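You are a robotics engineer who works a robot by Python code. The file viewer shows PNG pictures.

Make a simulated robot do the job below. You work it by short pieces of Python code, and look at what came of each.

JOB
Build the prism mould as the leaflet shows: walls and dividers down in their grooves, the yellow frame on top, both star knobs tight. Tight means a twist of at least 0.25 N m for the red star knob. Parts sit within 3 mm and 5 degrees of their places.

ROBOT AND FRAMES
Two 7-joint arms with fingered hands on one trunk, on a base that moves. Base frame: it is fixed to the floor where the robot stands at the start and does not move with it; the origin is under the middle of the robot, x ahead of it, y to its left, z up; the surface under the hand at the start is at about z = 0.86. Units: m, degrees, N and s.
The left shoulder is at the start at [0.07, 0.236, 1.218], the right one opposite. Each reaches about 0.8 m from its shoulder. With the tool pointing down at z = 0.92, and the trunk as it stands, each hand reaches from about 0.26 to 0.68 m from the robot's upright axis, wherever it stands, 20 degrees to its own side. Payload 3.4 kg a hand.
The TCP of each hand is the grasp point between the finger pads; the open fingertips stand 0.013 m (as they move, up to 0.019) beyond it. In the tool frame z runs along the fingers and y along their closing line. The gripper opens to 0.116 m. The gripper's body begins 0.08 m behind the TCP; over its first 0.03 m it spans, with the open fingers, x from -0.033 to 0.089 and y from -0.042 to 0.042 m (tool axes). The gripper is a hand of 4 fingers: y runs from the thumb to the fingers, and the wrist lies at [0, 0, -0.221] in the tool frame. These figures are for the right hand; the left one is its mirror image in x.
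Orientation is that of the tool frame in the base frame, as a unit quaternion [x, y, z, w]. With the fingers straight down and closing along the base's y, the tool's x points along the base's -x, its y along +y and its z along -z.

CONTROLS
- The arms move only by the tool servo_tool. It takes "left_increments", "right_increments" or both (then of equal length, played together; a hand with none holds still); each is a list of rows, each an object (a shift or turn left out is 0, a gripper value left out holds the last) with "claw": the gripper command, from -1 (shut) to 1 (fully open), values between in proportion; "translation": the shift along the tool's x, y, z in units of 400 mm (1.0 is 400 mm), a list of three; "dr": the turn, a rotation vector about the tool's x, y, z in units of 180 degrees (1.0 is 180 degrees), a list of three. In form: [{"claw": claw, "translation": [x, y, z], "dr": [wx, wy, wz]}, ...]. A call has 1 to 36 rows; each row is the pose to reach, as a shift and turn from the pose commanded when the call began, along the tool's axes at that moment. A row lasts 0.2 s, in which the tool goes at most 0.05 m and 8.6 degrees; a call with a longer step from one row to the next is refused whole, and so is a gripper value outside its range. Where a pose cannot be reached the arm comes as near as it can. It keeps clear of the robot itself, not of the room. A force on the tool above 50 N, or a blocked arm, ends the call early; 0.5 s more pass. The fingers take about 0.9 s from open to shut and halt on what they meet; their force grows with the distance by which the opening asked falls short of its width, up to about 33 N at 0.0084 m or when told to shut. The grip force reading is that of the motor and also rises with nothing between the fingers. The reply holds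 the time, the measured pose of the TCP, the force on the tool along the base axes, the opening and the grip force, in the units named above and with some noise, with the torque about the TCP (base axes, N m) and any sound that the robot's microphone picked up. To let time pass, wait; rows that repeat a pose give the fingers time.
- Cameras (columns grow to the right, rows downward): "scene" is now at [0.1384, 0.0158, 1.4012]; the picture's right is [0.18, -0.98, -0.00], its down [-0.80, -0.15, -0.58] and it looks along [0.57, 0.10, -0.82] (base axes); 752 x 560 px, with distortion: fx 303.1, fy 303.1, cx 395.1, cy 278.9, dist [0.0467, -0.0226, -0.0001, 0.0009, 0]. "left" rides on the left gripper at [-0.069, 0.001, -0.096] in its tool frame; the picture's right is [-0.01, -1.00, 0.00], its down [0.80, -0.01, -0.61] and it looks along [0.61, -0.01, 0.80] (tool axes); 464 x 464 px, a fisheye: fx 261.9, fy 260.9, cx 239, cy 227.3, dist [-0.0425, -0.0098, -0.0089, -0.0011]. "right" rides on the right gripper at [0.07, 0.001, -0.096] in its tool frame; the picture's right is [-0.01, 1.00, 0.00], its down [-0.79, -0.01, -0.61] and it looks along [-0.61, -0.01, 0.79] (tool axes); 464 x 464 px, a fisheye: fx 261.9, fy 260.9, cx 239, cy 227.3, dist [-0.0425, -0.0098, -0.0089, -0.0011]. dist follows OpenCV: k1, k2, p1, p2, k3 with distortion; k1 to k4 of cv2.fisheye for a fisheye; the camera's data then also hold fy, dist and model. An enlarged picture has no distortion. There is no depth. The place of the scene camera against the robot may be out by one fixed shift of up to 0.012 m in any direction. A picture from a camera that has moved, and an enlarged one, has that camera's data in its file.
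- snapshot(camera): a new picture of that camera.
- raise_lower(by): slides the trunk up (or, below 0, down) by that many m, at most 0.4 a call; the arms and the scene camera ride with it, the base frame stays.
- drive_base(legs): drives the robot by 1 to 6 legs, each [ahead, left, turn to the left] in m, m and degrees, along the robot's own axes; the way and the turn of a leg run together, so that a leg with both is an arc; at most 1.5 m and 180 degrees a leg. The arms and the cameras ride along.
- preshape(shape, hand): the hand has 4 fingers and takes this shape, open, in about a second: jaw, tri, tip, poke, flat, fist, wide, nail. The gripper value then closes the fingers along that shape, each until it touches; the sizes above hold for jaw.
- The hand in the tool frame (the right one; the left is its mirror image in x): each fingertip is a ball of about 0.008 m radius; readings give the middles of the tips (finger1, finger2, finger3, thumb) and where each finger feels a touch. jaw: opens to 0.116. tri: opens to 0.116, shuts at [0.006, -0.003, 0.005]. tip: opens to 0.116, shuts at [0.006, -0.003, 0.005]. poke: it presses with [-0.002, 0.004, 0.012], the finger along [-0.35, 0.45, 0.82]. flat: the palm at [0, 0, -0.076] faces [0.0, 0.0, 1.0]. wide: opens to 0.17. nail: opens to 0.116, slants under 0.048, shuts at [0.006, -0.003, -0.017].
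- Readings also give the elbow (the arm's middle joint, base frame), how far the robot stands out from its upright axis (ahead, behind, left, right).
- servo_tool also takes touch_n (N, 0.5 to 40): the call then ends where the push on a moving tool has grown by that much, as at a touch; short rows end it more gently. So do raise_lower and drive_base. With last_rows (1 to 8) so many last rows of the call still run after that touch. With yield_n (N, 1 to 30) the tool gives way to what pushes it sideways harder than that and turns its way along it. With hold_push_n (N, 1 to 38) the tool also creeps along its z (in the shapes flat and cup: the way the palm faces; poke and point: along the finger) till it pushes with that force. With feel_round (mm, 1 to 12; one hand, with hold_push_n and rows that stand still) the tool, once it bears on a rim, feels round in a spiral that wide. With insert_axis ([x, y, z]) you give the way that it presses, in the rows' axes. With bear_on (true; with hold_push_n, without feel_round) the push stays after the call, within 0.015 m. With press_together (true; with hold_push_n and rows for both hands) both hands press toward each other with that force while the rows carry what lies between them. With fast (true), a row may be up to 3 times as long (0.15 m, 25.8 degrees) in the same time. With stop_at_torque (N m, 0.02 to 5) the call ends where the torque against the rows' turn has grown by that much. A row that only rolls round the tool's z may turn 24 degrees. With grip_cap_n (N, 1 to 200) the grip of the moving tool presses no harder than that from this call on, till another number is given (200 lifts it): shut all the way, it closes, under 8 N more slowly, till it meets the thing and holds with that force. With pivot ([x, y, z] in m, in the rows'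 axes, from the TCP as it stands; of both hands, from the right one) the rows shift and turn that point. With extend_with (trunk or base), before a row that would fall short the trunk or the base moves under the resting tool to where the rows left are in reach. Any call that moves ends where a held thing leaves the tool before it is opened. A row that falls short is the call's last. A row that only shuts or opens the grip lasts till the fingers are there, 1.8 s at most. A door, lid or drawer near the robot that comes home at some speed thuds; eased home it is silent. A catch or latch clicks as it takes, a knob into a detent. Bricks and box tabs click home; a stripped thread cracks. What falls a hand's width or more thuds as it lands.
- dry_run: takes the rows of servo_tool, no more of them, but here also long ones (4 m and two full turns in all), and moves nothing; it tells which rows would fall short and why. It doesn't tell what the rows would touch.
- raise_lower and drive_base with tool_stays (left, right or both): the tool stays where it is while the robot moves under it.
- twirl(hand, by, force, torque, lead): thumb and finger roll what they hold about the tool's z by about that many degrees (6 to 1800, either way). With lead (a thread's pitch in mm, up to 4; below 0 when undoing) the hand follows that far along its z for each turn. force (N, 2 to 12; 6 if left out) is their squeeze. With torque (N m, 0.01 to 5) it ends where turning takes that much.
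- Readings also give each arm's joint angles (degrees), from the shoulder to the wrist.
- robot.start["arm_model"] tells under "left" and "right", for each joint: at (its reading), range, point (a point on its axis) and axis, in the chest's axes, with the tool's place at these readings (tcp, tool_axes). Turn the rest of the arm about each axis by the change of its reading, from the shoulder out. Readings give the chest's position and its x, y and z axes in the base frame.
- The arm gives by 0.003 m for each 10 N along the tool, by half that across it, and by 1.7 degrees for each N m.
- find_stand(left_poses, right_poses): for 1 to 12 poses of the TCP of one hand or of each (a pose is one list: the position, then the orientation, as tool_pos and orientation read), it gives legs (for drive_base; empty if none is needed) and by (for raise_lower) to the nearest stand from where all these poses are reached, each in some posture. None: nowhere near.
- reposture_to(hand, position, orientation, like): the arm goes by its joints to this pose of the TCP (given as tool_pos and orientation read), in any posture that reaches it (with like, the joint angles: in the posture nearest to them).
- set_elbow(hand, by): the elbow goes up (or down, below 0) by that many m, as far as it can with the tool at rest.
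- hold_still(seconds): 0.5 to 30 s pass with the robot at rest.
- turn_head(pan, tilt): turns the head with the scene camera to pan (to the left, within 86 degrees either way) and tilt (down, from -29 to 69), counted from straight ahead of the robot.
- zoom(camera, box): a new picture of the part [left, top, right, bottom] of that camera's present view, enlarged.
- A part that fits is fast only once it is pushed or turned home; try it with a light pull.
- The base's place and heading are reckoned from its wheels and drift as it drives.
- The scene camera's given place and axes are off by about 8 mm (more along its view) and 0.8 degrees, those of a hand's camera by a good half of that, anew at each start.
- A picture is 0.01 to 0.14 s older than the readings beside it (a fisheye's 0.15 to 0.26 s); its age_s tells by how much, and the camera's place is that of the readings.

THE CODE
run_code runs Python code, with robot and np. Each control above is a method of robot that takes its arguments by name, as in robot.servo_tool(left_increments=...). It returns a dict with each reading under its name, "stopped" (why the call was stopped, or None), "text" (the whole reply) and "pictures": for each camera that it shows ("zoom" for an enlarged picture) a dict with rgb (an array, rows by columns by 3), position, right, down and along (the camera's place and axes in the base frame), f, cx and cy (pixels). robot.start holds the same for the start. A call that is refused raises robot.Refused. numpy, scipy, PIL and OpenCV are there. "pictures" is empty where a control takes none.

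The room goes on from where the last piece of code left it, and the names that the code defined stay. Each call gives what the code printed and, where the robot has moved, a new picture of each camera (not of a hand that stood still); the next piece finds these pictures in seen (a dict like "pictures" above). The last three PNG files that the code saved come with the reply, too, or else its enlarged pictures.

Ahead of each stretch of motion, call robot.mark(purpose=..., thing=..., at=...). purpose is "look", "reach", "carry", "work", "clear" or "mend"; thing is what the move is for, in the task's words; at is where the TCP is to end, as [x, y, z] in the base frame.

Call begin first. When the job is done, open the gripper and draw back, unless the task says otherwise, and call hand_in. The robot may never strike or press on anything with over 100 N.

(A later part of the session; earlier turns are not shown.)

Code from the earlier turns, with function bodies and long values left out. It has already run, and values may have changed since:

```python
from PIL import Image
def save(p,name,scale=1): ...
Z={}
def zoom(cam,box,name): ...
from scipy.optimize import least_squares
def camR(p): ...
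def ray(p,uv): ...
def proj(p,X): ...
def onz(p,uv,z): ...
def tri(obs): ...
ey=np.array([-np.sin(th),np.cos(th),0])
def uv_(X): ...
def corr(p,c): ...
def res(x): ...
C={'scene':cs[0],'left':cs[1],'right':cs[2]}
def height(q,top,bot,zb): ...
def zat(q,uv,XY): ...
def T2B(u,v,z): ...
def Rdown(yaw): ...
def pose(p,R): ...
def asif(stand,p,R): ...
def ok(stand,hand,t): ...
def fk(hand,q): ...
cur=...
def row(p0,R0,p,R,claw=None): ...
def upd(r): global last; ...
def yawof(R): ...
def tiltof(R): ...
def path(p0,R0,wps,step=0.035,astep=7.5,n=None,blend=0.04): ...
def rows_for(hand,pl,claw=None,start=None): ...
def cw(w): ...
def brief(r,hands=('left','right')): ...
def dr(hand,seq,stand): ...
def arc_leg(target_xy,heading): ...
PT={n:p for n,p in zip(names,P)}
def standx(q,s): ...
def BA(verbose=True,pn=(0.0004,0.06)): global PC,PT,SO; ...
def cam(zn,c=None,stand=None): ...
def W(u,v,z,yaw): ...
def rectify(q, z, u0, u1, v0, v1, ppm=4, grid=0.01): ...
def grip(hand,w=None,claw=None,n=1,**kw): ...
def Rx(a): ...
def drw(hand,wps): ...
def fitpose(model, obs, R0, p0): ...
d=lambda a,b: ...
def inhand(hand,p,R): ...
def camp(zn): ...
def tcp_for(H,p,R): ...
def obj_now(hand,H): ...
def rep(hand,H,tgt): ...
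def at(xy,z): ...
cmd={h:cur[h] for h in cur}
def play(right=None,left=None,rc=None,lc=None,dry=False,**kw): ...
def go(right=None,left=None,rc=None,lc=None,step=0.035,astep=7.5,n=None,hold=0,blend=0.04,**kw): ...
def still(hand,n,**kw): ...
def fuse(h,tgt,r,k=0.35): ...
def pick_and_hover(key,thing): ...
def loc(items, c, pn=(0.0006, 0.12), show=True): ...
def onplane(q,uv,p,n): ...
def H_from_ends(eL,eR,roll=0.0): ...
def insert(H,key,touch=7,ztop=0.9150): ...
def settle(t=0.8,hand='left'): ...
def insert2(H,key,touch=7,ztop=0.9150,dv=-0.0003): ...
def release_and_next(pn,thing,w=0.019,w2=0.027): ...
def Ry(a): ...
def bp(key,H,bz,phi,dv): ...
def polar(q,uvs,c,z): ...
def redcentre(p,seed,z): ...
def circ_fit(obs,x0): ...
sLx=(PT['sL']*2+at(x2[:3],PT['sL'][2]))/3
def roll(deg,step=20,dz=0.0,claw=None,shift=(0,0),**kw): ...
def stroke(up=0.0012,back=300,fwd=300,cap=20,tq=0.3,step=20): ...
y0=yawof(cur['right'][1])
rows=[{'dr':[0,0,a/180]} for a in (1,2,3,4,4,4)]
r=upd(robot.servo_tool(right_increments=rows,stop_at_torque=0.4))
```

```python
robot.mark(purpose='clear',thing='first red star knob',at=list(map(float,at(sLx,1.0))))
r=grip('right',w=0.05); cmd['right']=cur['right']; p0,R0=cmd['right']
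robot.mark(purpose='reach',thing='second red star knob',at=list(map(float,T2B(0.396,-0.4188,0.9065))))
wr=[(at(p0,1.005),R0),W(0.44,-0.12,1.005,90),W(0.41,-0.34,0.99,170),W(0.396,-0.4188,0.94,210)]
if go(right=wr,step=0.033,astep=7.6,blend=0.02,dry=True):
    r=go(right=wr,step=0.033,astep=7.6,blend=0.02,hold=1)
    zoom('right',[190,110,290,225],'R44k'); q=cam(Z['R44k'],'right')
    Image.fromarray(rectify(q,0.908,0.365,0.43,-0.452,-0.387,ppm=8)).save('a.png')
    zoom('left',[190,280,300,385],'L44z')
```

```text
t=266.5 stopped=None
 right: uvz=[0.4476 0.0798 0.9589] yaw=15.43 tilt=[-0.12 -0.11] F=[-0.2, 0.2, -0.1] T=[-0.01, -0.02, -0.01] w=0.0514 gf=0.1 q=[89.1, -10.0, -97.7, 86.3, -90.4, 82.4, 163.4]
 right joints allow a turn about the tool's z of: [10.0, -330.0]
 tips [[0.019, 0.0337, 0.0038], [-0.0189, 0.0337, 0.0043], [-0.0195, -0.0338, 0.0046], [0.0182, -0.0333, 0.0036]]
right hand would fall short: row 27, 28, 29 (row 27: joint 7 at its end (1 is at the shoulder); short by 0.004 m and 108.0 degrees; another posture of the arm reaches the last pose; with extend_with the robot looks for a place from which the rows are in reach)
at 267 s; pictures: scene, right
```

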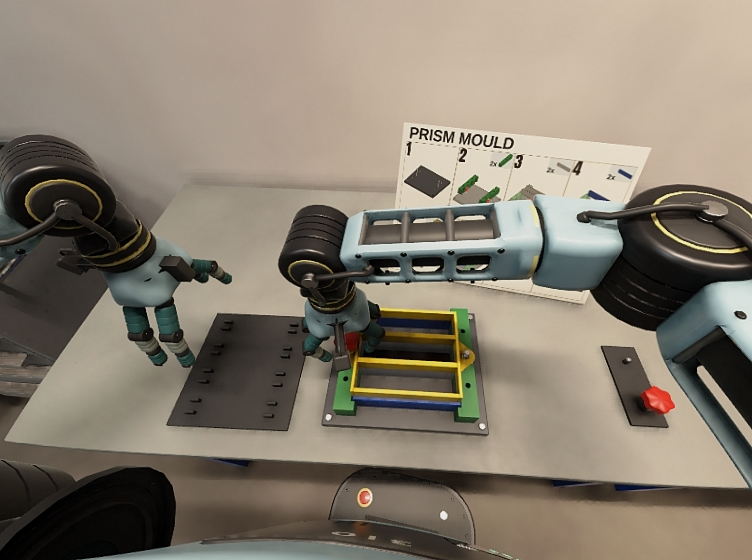

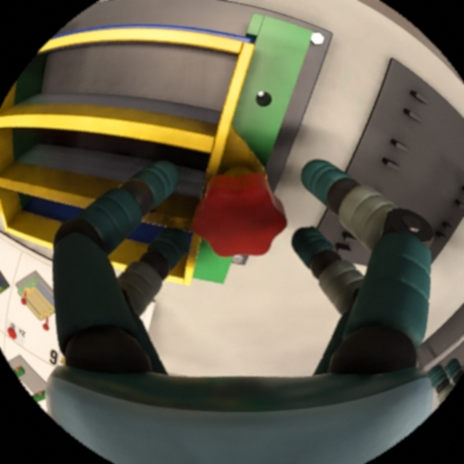

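```python
def rows_for(hand,pl,claw=None,start=None):
    p0,R0=start or cur[hand]
    cl=claw if isinstance(claw,(list,np.ndarray)) else [claw]*len(pl)
    rows=[row(p0,R0,p,R,c) for (p,R),c in zip(pl,cl)]; prev=np.zeros(3)
    for rw in rows:
        v=np.array(rw['dr']); n=np.linalg.norm(v)
        if n>1e-9:
            alt=v*(1-2/n)
            if np.linalg.norm(alt-prev)<np.linalg.norm(v-prev): v=alt
        rw['dr']=[float(x) for x in v]; prev=v
    return rows
if go(right=wr,step=0.033,astep=7.6,blend=0.02,dry=True):
    r=go(right=wr,step=0.033,astep=7.6,blend=0.02,hold=1)
    zoom('right',[190,110,290,225],'R44k'); q=cam(Z['R44k'],'right')
    Image.fromarray(rectify(q,0.908,0.365,0.43,-0.452,-0.387,ppm=8)).save('a.png')
    zoom('left',[190,280,300,385],'L44z')
```

```text
every row is in reach
t=273.2 stopped=None
 right: uvz=[ 0.3945 -0.4203  0.9383] yaw=-149.95 tilt=[-0.03  0.23] F=[-0.3, -0.4, 0.5] T=[-0.02, 0.0, 0.0] w=0.0508 gf=0.0 q=[82.9, 92.4, -97.0, 127.6, -98.4, 78.5, -91.6]
 right joints allow a turn about the tool's z of: [260.0, -80.0]
   right meas-cmd mm [-1.5 -1.5 -1.7] deg [ 0.21  0.09 -0.05]
at 273 s; pictures: scene, right, R44k.png, a.png, L44z.png
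```

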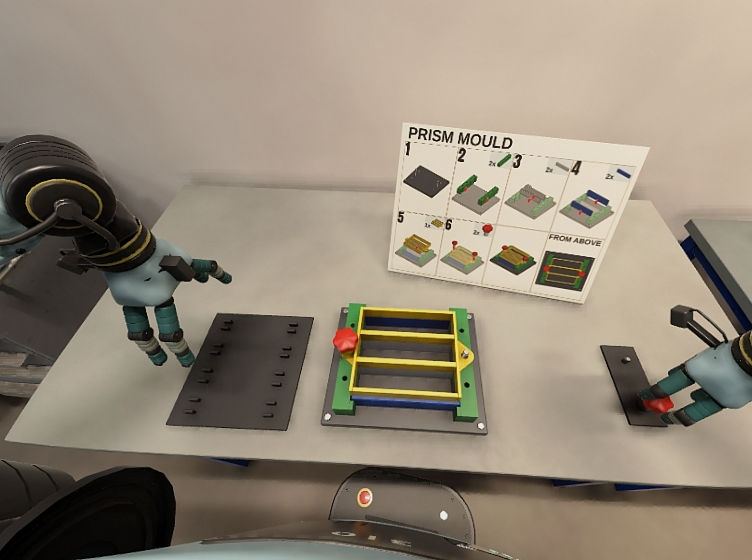

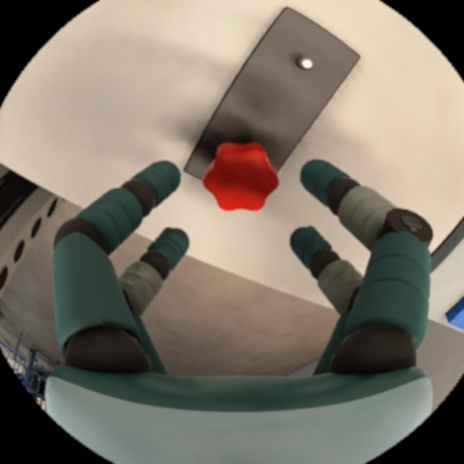

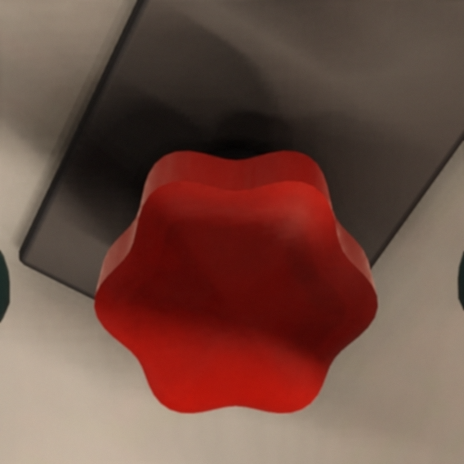

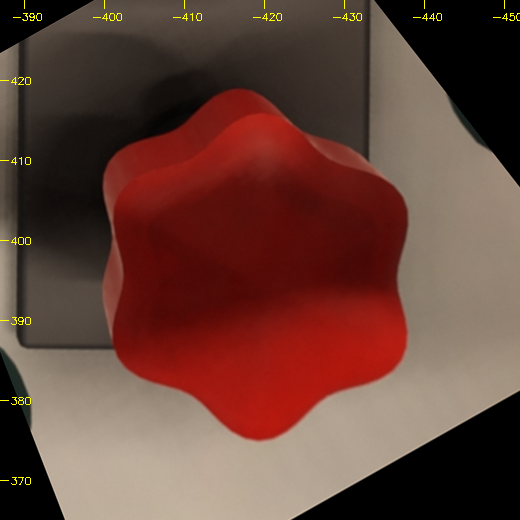

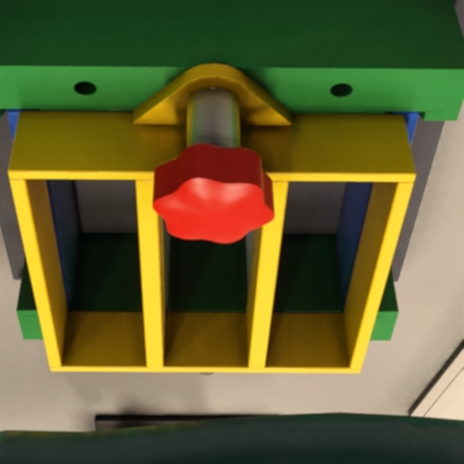

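```python
def ntouch(r,h): return sum(1 for t in (r.get(h+'_touch') or []) if t is not None and not isinstance(t,str) and len(t)==3)
pg=T2B(0.3955,-0.4195,0.9065); Rg=Rdown(16+210)
r=go(right=[(pg,Rg)],step=0.01,touch_n=5)
if r['stopped'] is None:
    r=grip('right',claw=-1,grip_cap_n=20); print(ntouch(r,'right'))
    if ntouch(r,'right')==4:
        p0,R0=cmd['right']
        wr=[(at(p0,0.96),R0),W(0.42,-0.33,1.0,240),(at(PT['sR'],1.003),Rdown(16+313)),(at(PT['sR'],0.986),Rdown(16+318))]
        if go(right=wr,step=0.032,astep=7.5,blend=0.02,dry=True):
            robot.mark(purpose='carry',thing='second red star knob to the right stud',at=list(map(float,at(PT['sR'],0.968))))
            r=go(right=wr,step=0.032,astep=7.5,blend=0.02,hold=1)
            zoom('scene',[430,315,510,385],'S45z')
            zoom('right',[185,135,295,265],'R45k')
```

```text
t=275.3 stopped=None
 right: uvz=[ 0.3959 -0.4178  0.9064] yaw=-149.95 tilt=[-0.03  0.23] F=[0.5, -0.6, 0.2] T=[-0.01, 0.03, 0.01] w=0.0508 gf=0.0 q=[79.2, 90.2, -99.5, 125.5, -102.0, 73.5, -90.5]
 right joints allow a turn about the tool's z of: [260.0, -80.0]
   right meas-cmd mm [ 0.4  1.7 -0.1] deg [ 0.21  0.09 -0.05]
t=277.3 stopped=None
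 right: uvz=[ 0.3963 -0.4181  0.9063] yaw=-149.95 tilt=[-0.03  0.23] F=[0.7, -0.1, 0.6] T=[0.01, 0.0, 0.0] w=0.0212 gf=13.9 q=[79.2, 90.1, -99.4, 125.5, -102.0, 73.5, -90.5]
 right_touch: [[0.0147, 0.0126, 0.0035], [-0.015, 0.0128, 0.0043], [-0.0151, -0.0117, 0.005], [0.0146, -0.0127, 0.0029]] | right joints allow a turn about the tool's z of: [260.0, -80.0]
 tips [[0.0189, 0.0167, 0.0039], [-0.0194, 0.0164, 0.0041], [-0.0189, -0.015, 0.0041], [0.0186, -0.016, 0.0041]]
4
every row is in reach
t=282.8 stopped=None
 right: uvz=[ 0.4485 -0.1183  0.9855] yaw=-42.13 tilt=[ 0.24 -0.27] F=[-0.3, -0.1, -0.3] T=[-0.03, 0.01, 0.01] w=0.0213 gf=14.4 q=[90.7, 31.5, -95.2, 120.0, -92.3, 85.6, -146.8]
 right_touch: [[0.0148, 0.0127, 0.0029], [-0.0147, 0.0118, 0.0041], [-0.015, -0.0113, 0.0044], [0.0149, -0.0127, 0.0031]] | right joints allow a turn about the tool's z of: [320.0, -20.0]
   right meas-cmd mm [ 1.4  0.1 -0.5] deg [ 0.03 -0.36  0.13]
at 283 s; pictures: scene, right, S45z.png, R45k.png
```

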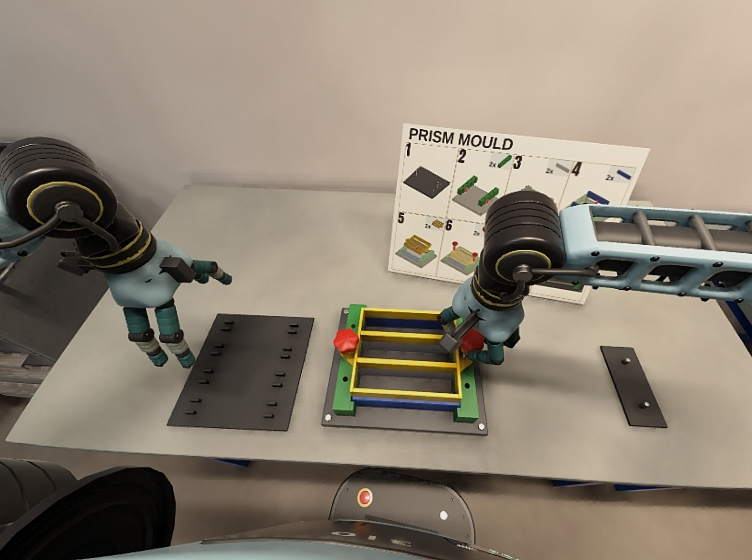

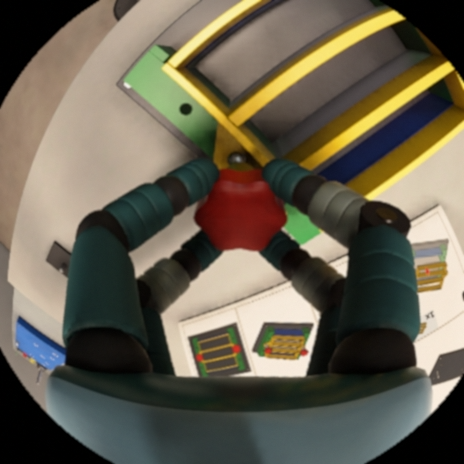

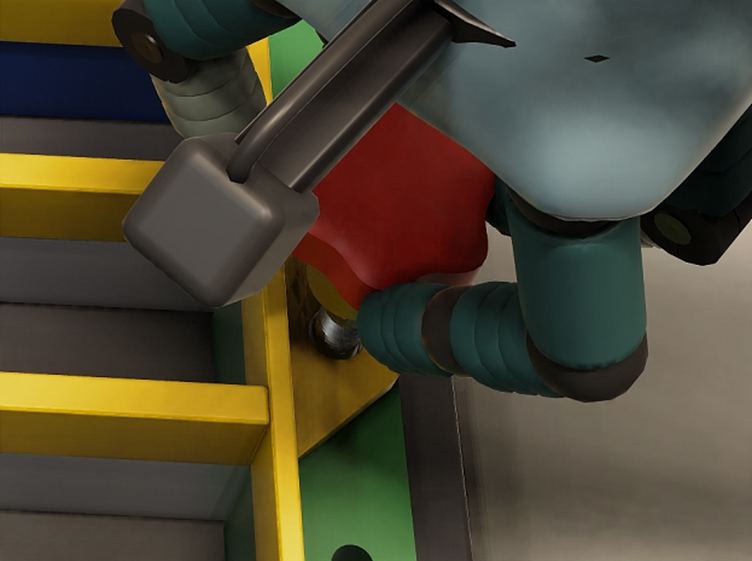

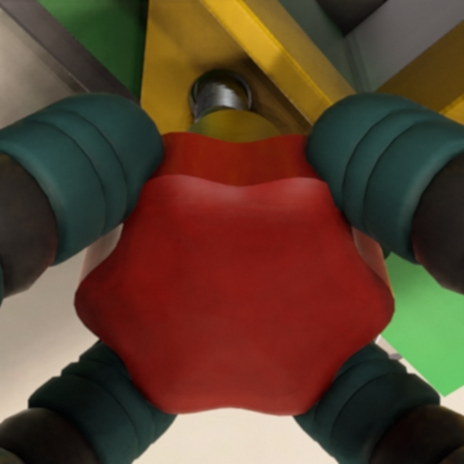

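```python
qR=cam(Z['R45k'],'right'); qS=cam(Z['S45z'],'scene')
def circ_fixed(obs,z,rad,x0):
    def f(x): return [(np.linalg.norm(onz(q,uv,z)[:2]-x)-rad)*1000 for q,uvs in obs for uv in uvs]
    s=least_squares(f,x0,x_scale=0.001); return np.r_[s.x,z],np.abs(s.fun).max()
zt_=cur['right'][0][2]+0.0015
ps=[cur['right'][1].T@(onz(qR,uv,zt_)-cur['right'][0])*1000 for uv in [(75,303),(395,306),(157,176),(320,180),(162,410),(305,412)]]; print(np.array(ps),np.mean(ps,axis=0))
zh=cur['right'][0][2]-0.0402
hR,e=circ_fixed([(qR,[(189,131),(205,116),(234,109),(262,117),(281,134)])],zh,0.009,PT['sR'][:2]); print('hub R',uv_(hR),e,cur['right'][1].T@(hR-cur['right'][0])*1000)
hS,e=circ_fixed([(qS,[(308,282),(318,302),(336,316),(356,321)])],zh,0.009,PT['sR'][:2]); print('hub S',uv_(hS),e)
oR,e=circ_fixed([(qR,[(189,98),(200,76),(221,69),(243,77),(253,100)])],0.922,0.0058,PT['sR'][:2]); print('ear R',uv_(oR),e)
oS_,e=circ_fixed([(qS,[(308,330),(316,349),(337,359),(358,352)])],0.922,0.0058,PT['sR'][:2]); print('ear S',uv_(oS_),e,'stud',uv_(PT['sR']))
```

```text
[[  2.5602 -20.0103  -1.5043]
 [  1.7302  21.2854  -1.5235]
 [ 20.6367  -8.375   -1.625 ]
 [ 19.9525  10.6084  -1.632 ]
 [-16.2051  -9.8203  -1.3922]
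 [-16.7591  10.4797  -1.4007]] [ 1.9859  0.6946 -1.5129]
hub R [ 0.4475 -0.1167  0.9453] 0.09263717673230892 [ 2.0207  0.6105 40.1877]
hub S [ 0.4486 -0.1182  0.9453] 0.004667858144919573
ear R [ 0.4453 -0.1177  0.922 ] 0.19326050213537907
ear S [ 0.4464 -0.1191  0.922 ] 0.060637309856351185 stud [ 0.4471 -0.1184  0.9353]
at 283 s; pictures: none, as the robot has not moved
```

```python
HK=(np.array([0.0,0.0,0.0402]),np.eye(3)); sRx=T2B(0.4468,-0.1186,0.9353)
zs=[0.944,0.942,0.940,0.938,0.9365,0.935,0.9335,0.932,0.9305,0.929,0.9275,0.9265]
pl=[tcp_for(HK,at(sRx,z),Rdown(16+min(330,318+3*(i+1)))) for i,z in enumerate(zs)]
r=play(right=pl,touch_n=5); rep('right',HK,sRx)
if obj_now('right',HK)[0][2]<0.931:
    robot.mark(purpose='work',thing='screw the second red star knob tight',at=list(map(float,at(sRx,0.962))))
    r=roll(300,step=20,hold_push_n=4,stop_at_torque=0.3); rep('right',HK,sRx)
```

```text
t=285.9 stopped=None
 right: uvz=[ 0.4455 -0.1203  0.967 ] yaw=-30.02 tilt=[0.04 0.11] F=[2.6, -2.8, 1.5] T=[-0.02, 0.03, 0.01] w=0.0207 gf=20.0 q=[89.0, 31.5, -96.9, 119.8, -94.6, 84.0, -158.9]
 right_touch: [[0.0149, 0.0134, 0.0036], [-0.0156, 0.0123, 0.0041], [-0.0153, -0.0124, 0.0048], [0.0155, -0.0126, 0.0038]] | right joints allow a turn about the tool's z of: [330.0, -10.0]
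   right meas-cmd mm [-1.3 -1.7  0.3] deg [-0.11  0.01  0.02]
  obj [ 0.4455 -0.1202  0.9268] err mm [-1.2578 -1.584 ] yaw -30.02 tilt [0.04 0.11]
t=289.5 stopped=None
 right: uvz=[ 0.446  -0.1194  0.9669] yaw=29.90 tilt=[0.21 0.14] F=[0.8, -2.9, 1.4] T=[-0.04, 0.02, 0.02] w=0.0207 gf=20.1 q=[74.0, 31.5, -83.1, 119.8, -102.9, 95.1, 139.3]
 right_touch: [[0.0146, 0.0128, 0.0026], [-0.0151, 0.0112, 0.0039], [-0.0149, -0.0119, 0.0045], [0.0164, -0.012, 0.0029]] | right joints allow a turn about the tool's z of: [30.0, -310.0]
  obj [ 0.4461 -0.1193  0.9267] err mm [-0.6991 -0.7487] yaw 29.9 tilt [0.21 0.14]
at 290 s; pictures: scene, right
```

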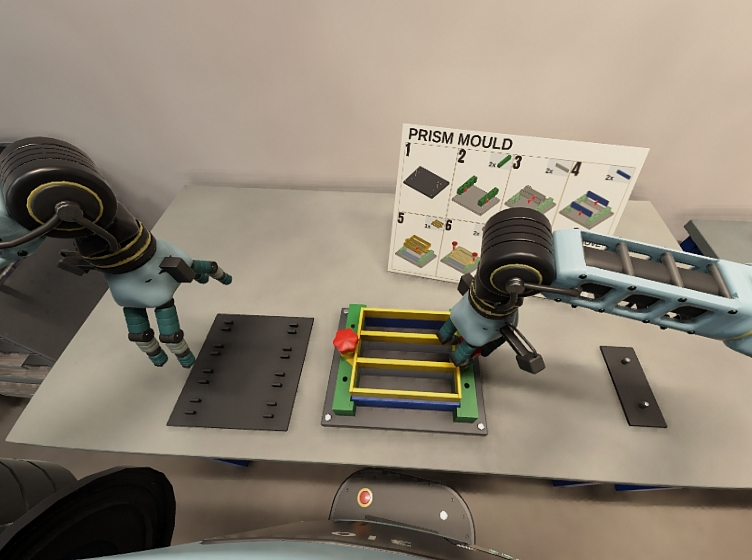

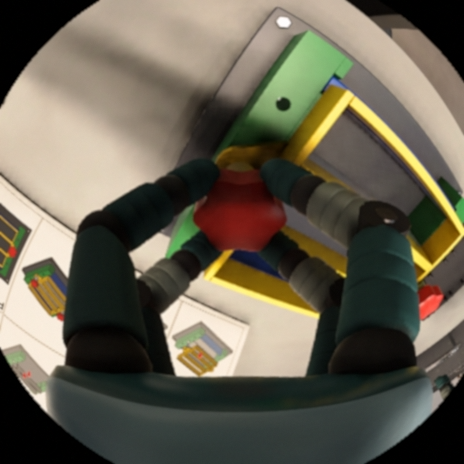

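```python
def stroke(up=0.0012,back=300,fwd=300,cap=20,tq=0.3,step=20):
    r=upd(robot.servo_tool(right_increments=[{'claw':cw(0.05)}]))
    if r['stopped'] is not None: print(r['stopped']); return r
    r=roll(-back,step=23,dz=-up)
    if r['stopped'] is not None: return r
    r=grip('right',claw=-1,grip_cap_n=cap)
    if r['stopped'] is not None or ntouch(r,'right')<3: print('CHECK grip'); r['stopped']='grip'; return r
    return roll(fwd,step=step,hold_push_n=3,stop_at_torque=tq)
for i in range(3):
    r=stroke(up=0.002,cap=25)
    if r['stopped'] is not None or r['right_torque'][2]>0.13: break
zoom('scene',[430,315,510,385],'S46z')
```

```text
t=294.3 stopped=None
 right: uvz=[ 0.4465 -0.1164  0.9661] yaw=-30.14 tilt=[0.04 0.11] F=[0.2, 0.7, -0.2] T=[0.0, 0.01, 0.01] w=0.0508 gf=0.1 q=[86.0, 31.6, -94.5, 119.7, -96.4, 85.8, -159.0]
 right joints allow a turn about the tool's z of: [330.0, -10.0]
t=296.9 stopped=None
 right: uvz=[ 0.4463 -0.1181  0.9667] yaw=-30.25 tilt=[0.15 0.06] F=[0.1, -1.5, 0.5] T=[0.02, -0.07, 0.0] w=0.0211 gf=25.3 q=[86.0, 31.7, -94.6, 119.8, -96.6, 85.7, -158.9]
 right_touch: [[0.0151, 0.0103, 0.0027], [-0.0145, 0.0123, 0.0025], [-0.0153, -0.0131, 0.004], [0.0158, -0.0125, 0.0024]] | right joints allow a turn about the tool's z of: [330.0, -10.0]
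 tips [[0.0181, 0.0155, 0.0034], [-0.0188, 0.0151, 0.0033], [-0.019, -0.0163, 0.0036], [0.0184, -0.0153, 0.0033]]
t=300.6 stopped=None
 right: uvz=[ 0.4446 -0.1182  0.9647] yaw=30.05 tilt=[-0.01  0.11] F=[-1.3, -2.1, 1.3] T=[0.02, 0.03, 0.02] w=0.0211 gf=24.7 q=[68.4, 30.7, -78.4, 119.7, -106.3, 99.1, 138.2]
 right_touch: [[0.0152, 0.0114, 0.0029], [-0.0151, 0.0127, 0.0034], [-0.0148, -0.013, 0.0045], [0.0159, -0.0117, 0.0026]] | right joints allow a turn about the tool's z of: [40.0, -310.0]
t=306.0 stopped=None
 right: uvz=[ 0.4462 -0.1176  0.9634] yaw=-30.14 tilt=[0.15 0.06] F=[0.4, 0.2, -1.0] T=[0.01, 0.01, 0.01] w=0.0504 gf=0.1 q=[83.7, 31.7, -92.7, 119.7, -97.9, 87.3, -159.1]
 right joints allow a turn about the tool's z of: [340.0, -10.0]
t=307.9 stopped=None
 right: uvz=[ 0.4463 -0.1175  0.9637] yaw=-30.25 tilt=[0.15 0.06] F=[-1.0, -0.9, -1.3] T=[0.04, -0.05, 0.03] w=0.0186 gf=25.1 q=[83.6, 31.7, -92.8, 119.7, -98.0, 87.3, -159.0]
 right_touch: [[0.0151, 0.0109, 0.0043], [-0.0148, 0.0117, 0.0037], [-0.0148, -0.0127, 0.0041], [0.016, -0.0117, 0.0037]] | right joints allow a turn about the tool's z of: [340.0, -10.0]
 tips [[0.0194, 0.0147, 0.0043], [-0.019, 0.0153, 0.0043], [-0.0185, -0.017, 0.004], [0.0186, -0.0153, 0.0038]]
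t=311.5 stopped=None
 right: uvz=[ 0.4465 -0.1189  0.9626] yaw=29.65 tilt=[0.11 0.01] F=[0.4, -0.5, 3.5] T=[0.02, 0.0, 0.03] w=0.0189 gf=25.1 q=[63.7, 29.9, -74.5, 119.8, -109.4, 102.2, 137.4]
 right_touch: [[0.0143, 0.0112, 0.004], [-0.0145, 0.0117, 0.0036], [-0.015, -0.0137, 0.0035], [0.0159, -0.0106, 0.0032]] | right joints allow a turn about the tool's z of: [40.0, -310.0]
t=316.2 stopped=None
 right: uvz=[ 0.4467 -0.118   0.9629] yaw=-30.14 tilt=[ 0.11 -0.04] F=[0.8, -0.2, 0.3] T=[0.02, 0.01, 0.0] w=0.051 gf=0.1 q=[82.2, 31.8, -91.5, 119.6, -98.7, 88.3, -159.4]
 right joints allow a turn about the tool's z of: [340.0, -10.0]
t=318.1 stopped=None
 right: uvz=[ 0.4444 -0.1182  0.9619] yaw=-30.25 tilt=[ 0.11 -0.05] F=[0.0, -3.0, -0.8] T=[0.01, -0.03, 0.04] w=0.0196 gf=24.8 q=[82.1, 31.7, -91.6, 119.6, -98.8, 88.3, -159.3]
 right_touch: [[0.0149, 0.0114, 0.0029], [-0.0151, 0.0128, 0.0038], [-0.0151, -0.013, 0.0032], [0.0161, -0.011, 0.003]] | right joints allow a turn about the tool's z of: [340.0, -10.0]
 tips [[0.0188, 0.0159, 0.0023], [-0.0195, 0.0164, 0.0038], [-0.0191, -0.016, 0.0041], [0.019, -0.0155, 0.0032]]
t=321.7 stopped=None
 right: uvz=[ 0.4468 -0.1187  0.9607] yaw=29.80 tilt=[0.23 0.03] F=[-0.2, -2.8, 0.7] T=[-0.01, -0.02, 0.07] w=0.0196 gf=24.6 q=[61.1, 29.4, -72.2, 119.8, -111.3, 104.0, 136.5]
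 right_touch: [[0.0144, 0.0122, 0.0029], [-0.0156, 0.0127, 0.0043], [-0.0157, -0.0115, 0.0037], [0.0163, -0.011, 0.0031]] | right joints allow a turn about the tool's z of: [40.0, -310.0]
at 322 s; pictures: scene, right, S46z.png
```

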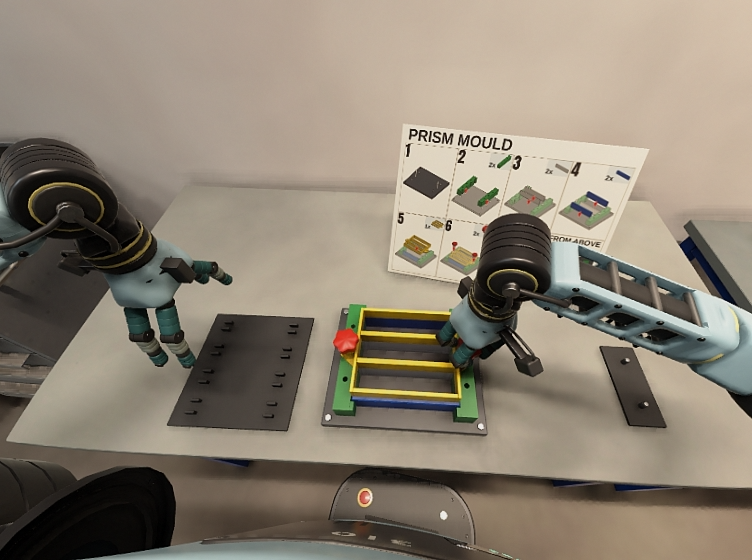

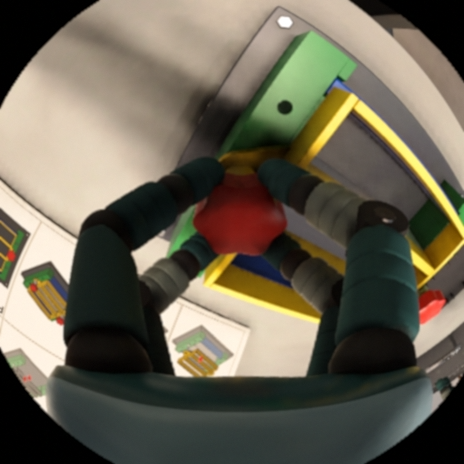

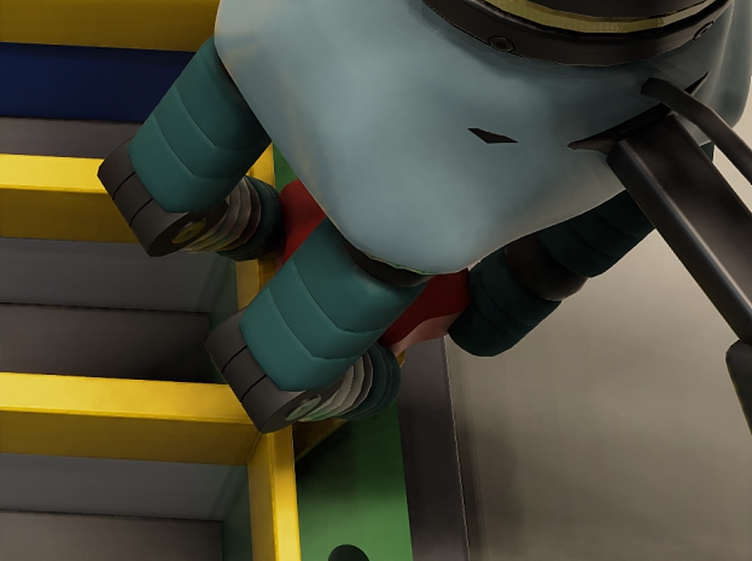

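```python
r=stroke(up=0.003,fwd=324,cap=200,tq=0.36,step=9)
```

```text
t=326.5 stopped=None
 right: uvz=[ 0.4462 -0.117   0.9629] yaw=-29.89 tilt=[0.15 0.06] F=[-0.9, -0.5, 0.0] T=[0.03, 0.0, 0.01] w=0.0505 gf=0.0 q=[82.4, 31.7, -91.4, 119.8, -98.5, 88.4, -159.4]
 right joints allow a turn about the tool's z of: [340.0, -10.0]
t=328.5 stopped=None
 right: uvz=[ 0.4469 -0.1175  0.9625] yaw=-30.01 tilt=[0.15 0.06] F=[-0.4, -1.0, 0.3] T=[0.02, -0.06, 0.01] w=0.0187 gf=23.1 q=[82.4, 31.7, -91.5, 119.8, -98.6, 88.4, -159.3]
 right_touch: [[0.015, 0.0111, 0.0039], [-0.0144, 0.0131, 0.0033], [-0.0147, -0.0131, 0.0039], [0.0162, -0.0113, 0.0024]] | right joints allow a turn about the tool's z of: [340.0, -10.0]
 tips [[0.019, 0.0139, 0.0034], [-0.0187, 0.0159, 0.0027], [-0.0188, -0.0165, 0.004], [0.0197, -0.0141, 0.0027]]
t=336.1 stopped=stopped in row 35 (right hand): the torque grew by the amount asked; the commanded pose is now the measured one
 right: uvz=[ 0.4451 -0.1192  0.9609] yaw=28.31 tilt=[-0.1  -0.13] F=[-0.9, -2.4, 1.3] T=[-0.01, -0.03, -0.24] w=0.0193 gf=33.3 q=[61.5, 29.2, -72.3, 119.7, -110.7, 104.3, 138.2]
 right_touch: [[0.0159, 0.0115, 0.0035], [-0.0148, 0.0122, 0.002], [-0.0155, -0.0129, 0.0037], [0.0157, -0.0115, 0.0036]] | right joints allow a turn about the tool's z of: [40.0, -310.0] | stopped in row 35 (right hand): the torque grew by the amount asked; the commanded pose is now the measured one
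at 336 s; pictures: scene
```

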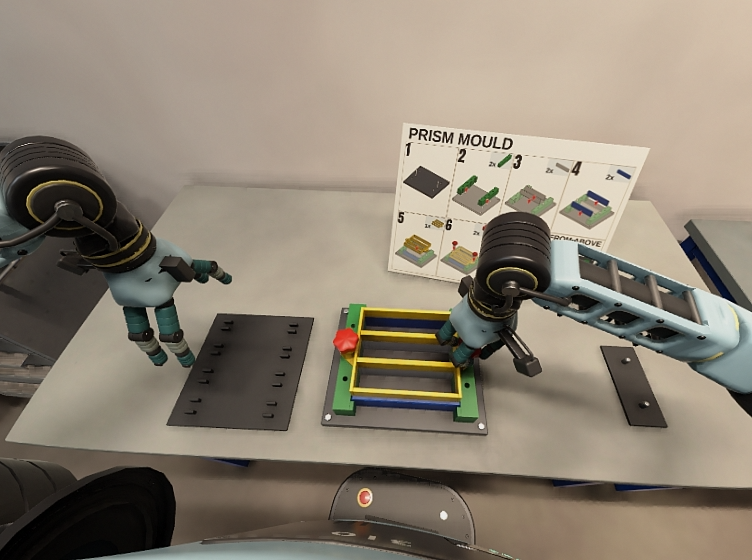

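```python
y0=yawof(cur['right'][1])
rows=[{'dr':[0,0,a/180]} for a in (2,4,6,7.5,9,9,9)]
r=upd(robot.servo_tool(right_increments=rows,stop_at_torque=0.85)); brief(r,('right',)); cmd['right']=cur['right']; print('turned',y0-yawof(cur['right'][1]))
```

```text
t=338.1 stopped=None
 right: uvz=[ 0.4451 -0.1191  0.9608] yaw=20.58 tilt=[ 0.24 -0.33] F=[-2.1, -2.8, 1.6] T=[-0.01, 0.0, 0.37] w=0.0194 gf=33.3 q=[63.9, 29.6, -74.6, 119.6, -109.3, 102.6, 146.6]
 right_touch: [[0.0158, 0.0104, 0.0033], [-0.0153, 0.0117, 0.0038], [-0.0163, -0.0135, 0.0021], [0.0155, -0.0112, 0.0031]] | right joints allow a turn about the tool's z of: [30.0, -320.0]
turned 7.724550185800027
at 338 s; pictures: scene, right
```

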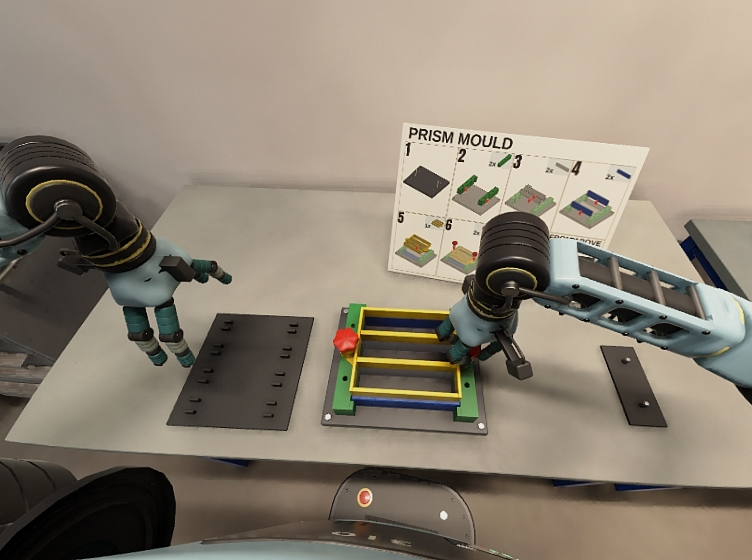

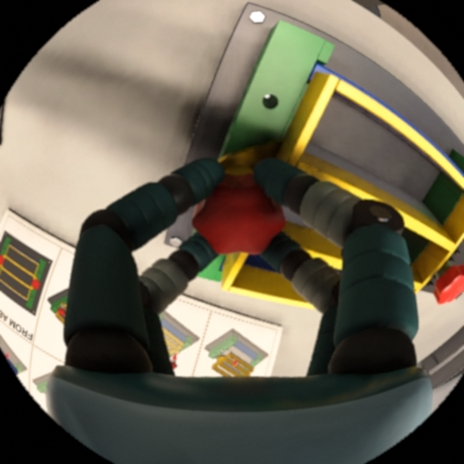

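```python
y0=yawof(cur['right'][1])
rows=[{'dr':[0,0,a/180]} for a in (2,4,6,6,6)]
r=upd(robot.servo_tool(right_increments=rows,stop_at_torque=0.3)); brief(r,('right',)); cmd['right']=cur['right']; print('turned',y0-yawof(cur['right'][1]))
```

```text
t=339.8 stopped=None
 right: uvz=[ 0.4451 -0.119   0.9608] yaw=14.60 tilt=[-0.12 -0.34] F=[-2.3, -3.3, 1.8] T=[-0.04, 0.01, 0.49] w=0.0189 gf=33.0 q=[63.3, 29.4, -74.0, 119.4, -109.4, 103.1, 152.2]
 right_touch: [[0.0164, 0.0103, 0.0036], [-0.0145, 0.0115, 0.0038], [-0.0155, -0.0126, 0.0028], [0.0167, -0.0108, 0.0031]] | right joints allow a turn about the tool's z of: [20.0, -330.0]
turned 5.980420629049345
at 340 s; pictures: scene, right
```

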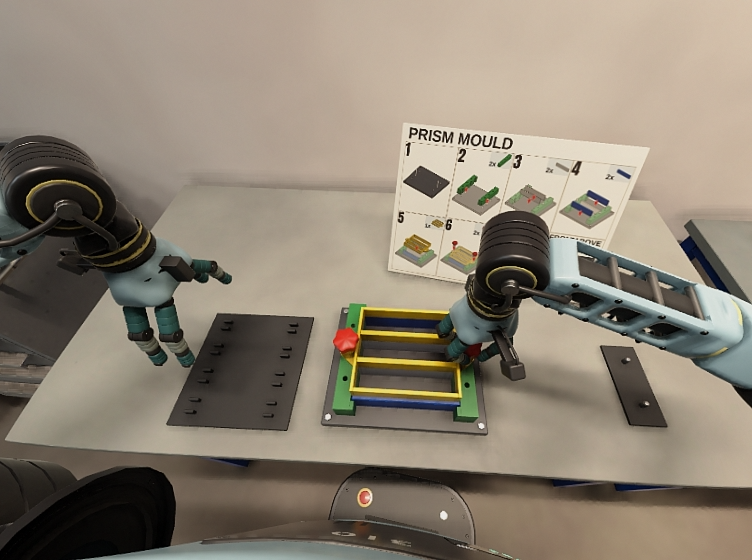

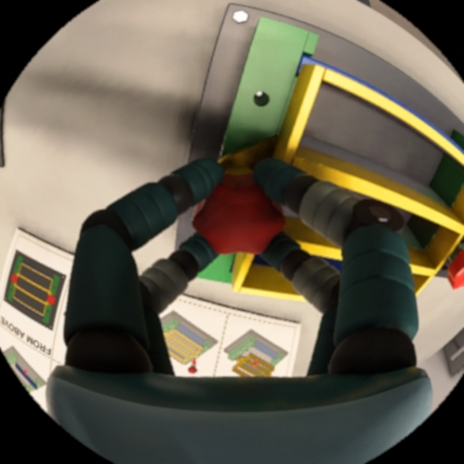

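```python
robot.mark(purpose='clear',thing='second red star knob',at=list(map(float,T2B(0.45,-0.34,1.04))))
r=grip('right',w=0.055); cmd['right']=cur['right']; p0,R0=cmd['right']
pl=path(p0,R0,[(at(p0,1.025),R0),W(0.45,-0.34,1.04,89.5)],0.03,7.5,blend=0.02)
rc=[None]*4+[1.0]*(len(pl)-4)
if play(right=pl,rc=rc,dry=True): r=play(right=pl,rc=rc)
zoom('scene',[310,295,500,440],'S47z')
zoom('right',[150,250,330,385],'R47z')
zoom('left',[150,250,330,385],'L47z')
```

```text
t=341.2 stopped=None
 right: uvz=[ 0.4458 -0.1175  0.961 ] yaw=13.91 tilt=[-0.23 -0.22] F=[-0.6, 0.5, 0.5] T=[0.01, -0.04, 0.01] w=0.0551 gf=0.0 q=[63.3, 29.4, -73.8, 119.4, -109.4, 103.1, 153.0]
 right joints allow a turn about the tool's z of: [20.0, -330.0]
 tips [[0.0191, 0.0358, 0.0049], [-0.0192, 0.0349, 0.004], [-0.0202, -0.0358, 0.0047], [0.0192, -0.0364, 0.0048]]
every row is in reach
t=345.5 stopped=None
 right: uvz=[ 0.4519 -0.3404  1.039 ] yaw=89.53 tilt=[0.37 0.27] F=[-1.0, -0.2, 0.1] T=[-0.03, -0.03, 0.02] w=0.1159 gf=0.1 q=[75.2, 72.7, -68.4, 124.7, -89.5, 98.2, 44.1]
 right joints allow a turn about the tool's z of: [120.0, -210.0]
   right meas-cmd mm [ 1.9 -0.4 -1. ] deg [ 0.36 -0.28 -0.03]
at 345 s; pictures: scene, right, S47z.png, R47z.png, L47z.png
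```

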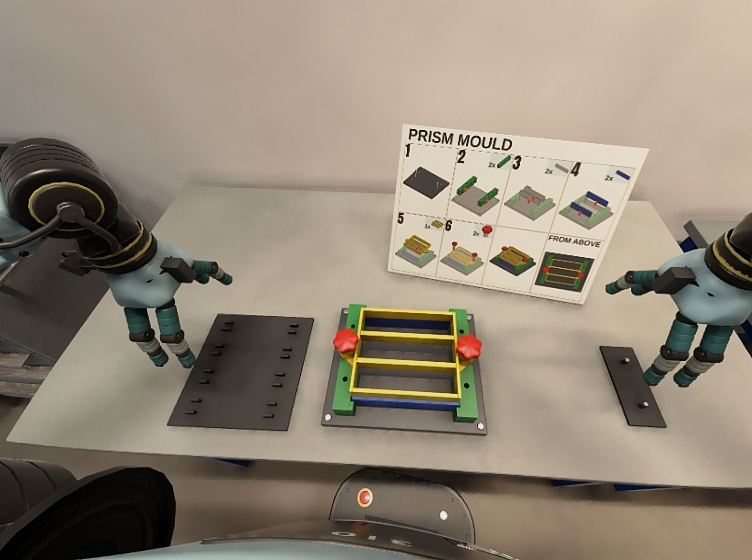

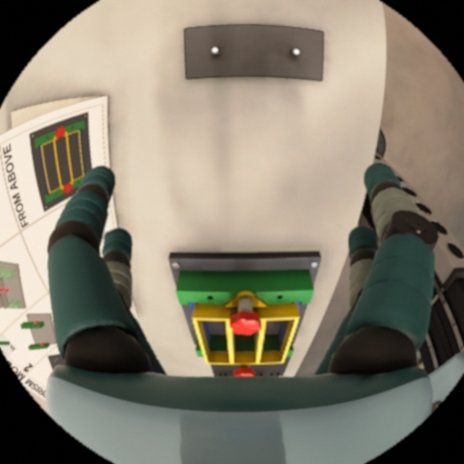

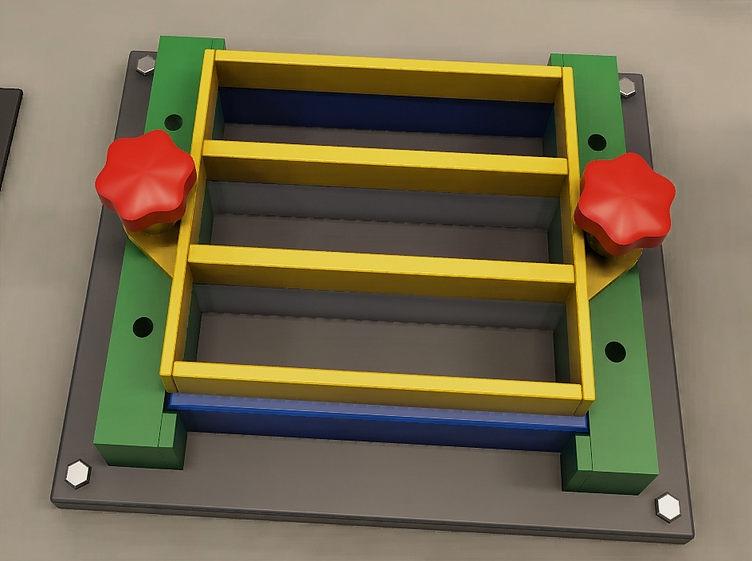

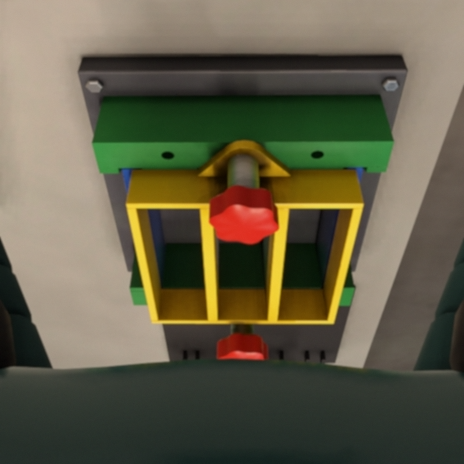

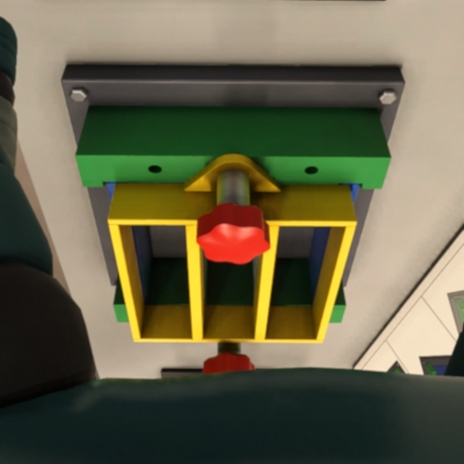

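```python
qS,=loc([('S47z',dict(bNL=(78,473),bNR=(668,506),lN2=(143,327),rN2=(615,351),lF2=(173,122),rF2=(597,142)))],'scene')
qL,=loc([('L47z',dict(bNL=(78,95),bFL=(387,98),lN2=(154,169),lF2=(311,170)))],'left')
qR,=loc([('R47z',dict(bFR=(94,86),bNR=(391,85),rF2=(167,155),rN2=(317,154)))],'right')
cs_={}
for n,ob in dict(NL=[(qS,(160,375)),(qL,(109,219))],FL=[(qS,(206,49)),(qL,(357,221))],NR=[(qS,(595,401)),(qR,(364,203))],FR=[(qS,(573,68)),(qR,(125,203))],kL=[(qS,(146,173)),(qL,(233,244))],kR=[(qS,(628,196)),(qR,(244,228))]).items():
    X,e=tri(ob); cs_[n]=X; print(n,uv_(X),e.round(1))
print('frame centre',uv_(np.mean([cs_[k] for k in ('NL','FL','NR','FR')],axis=0)),'stud middle',uv_((PT['sL']+PT['sR'])/2))
zoom('right',[220,285,270,325],'R48k')
```

```text
loc scene [-0.04 -0.06  0.08] [-0.3 -0.  -0.3] res 1.1
 loc left [ 0.03  0.05 -0.02] [ 0.2 -0.1 -0. ] res 0.8
 loc right [ 0.06 -0.03  0.02] [-0.1 -0.2  0.3] res 1.1
NL [0.3755 0.0656 0.9405] [0.5 0.5]
FL [0.5227 0.0638 0.9405] [0. 0.]
NR [ 0.3723 -0.1034  0.9413] [0.1 0.1]
FR [ 0.5199 -0.1055  0.9413] [0.5 0.5]
kL [0.4491 0.0786 0.9634] [0.3 0.3]
kR [ 0.4467 -0.1185  0.966 ] [0.1 0.1]
frame centre [ 0.4476 -0.0199  0.9409] stud middle [ 0.4479 -0.0196  0.9354]
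at 345 s; pictures: R48k.png
```

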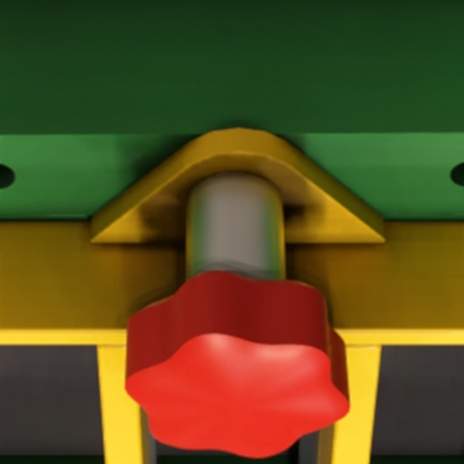

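```python
q=corr(Z['R48k'],C['right']); q['position']=qR['position']; q['right'],q['down'],q['along']=qR['right'],qR['down'],qR['along']
print('hub rim',zat(q,(236,172),PT['sR']-0.009*ey)[2],'top',tri([(q,(238,395)),(qS,(628,196))]))
q=cam(Z['L44z'],'left'); q['position']=qL['position']; q['right'],q['down'],q['along']=qL['right'],qL['down'],qL['along']
print('left hub rim',zat(q,(213,87),PT['sL']+0.009*ey)[2],'top',tri([(q,(213,210)),(qS,(146,173))]))
```

```text
hub rim 0.9221034150923122 top (array([0.4626, 0.0088, 0.9641]), array([0.3259, 0.3259]))
left hub rim 0.9214094199884235 top (array([0.41  , 0.1994, 0.963 ]), array([0.3784, 0.3784]))
at 345 s; pictures: none, as the robot has not moved
```

Request:
hand_in()

```text
Handed in.
```

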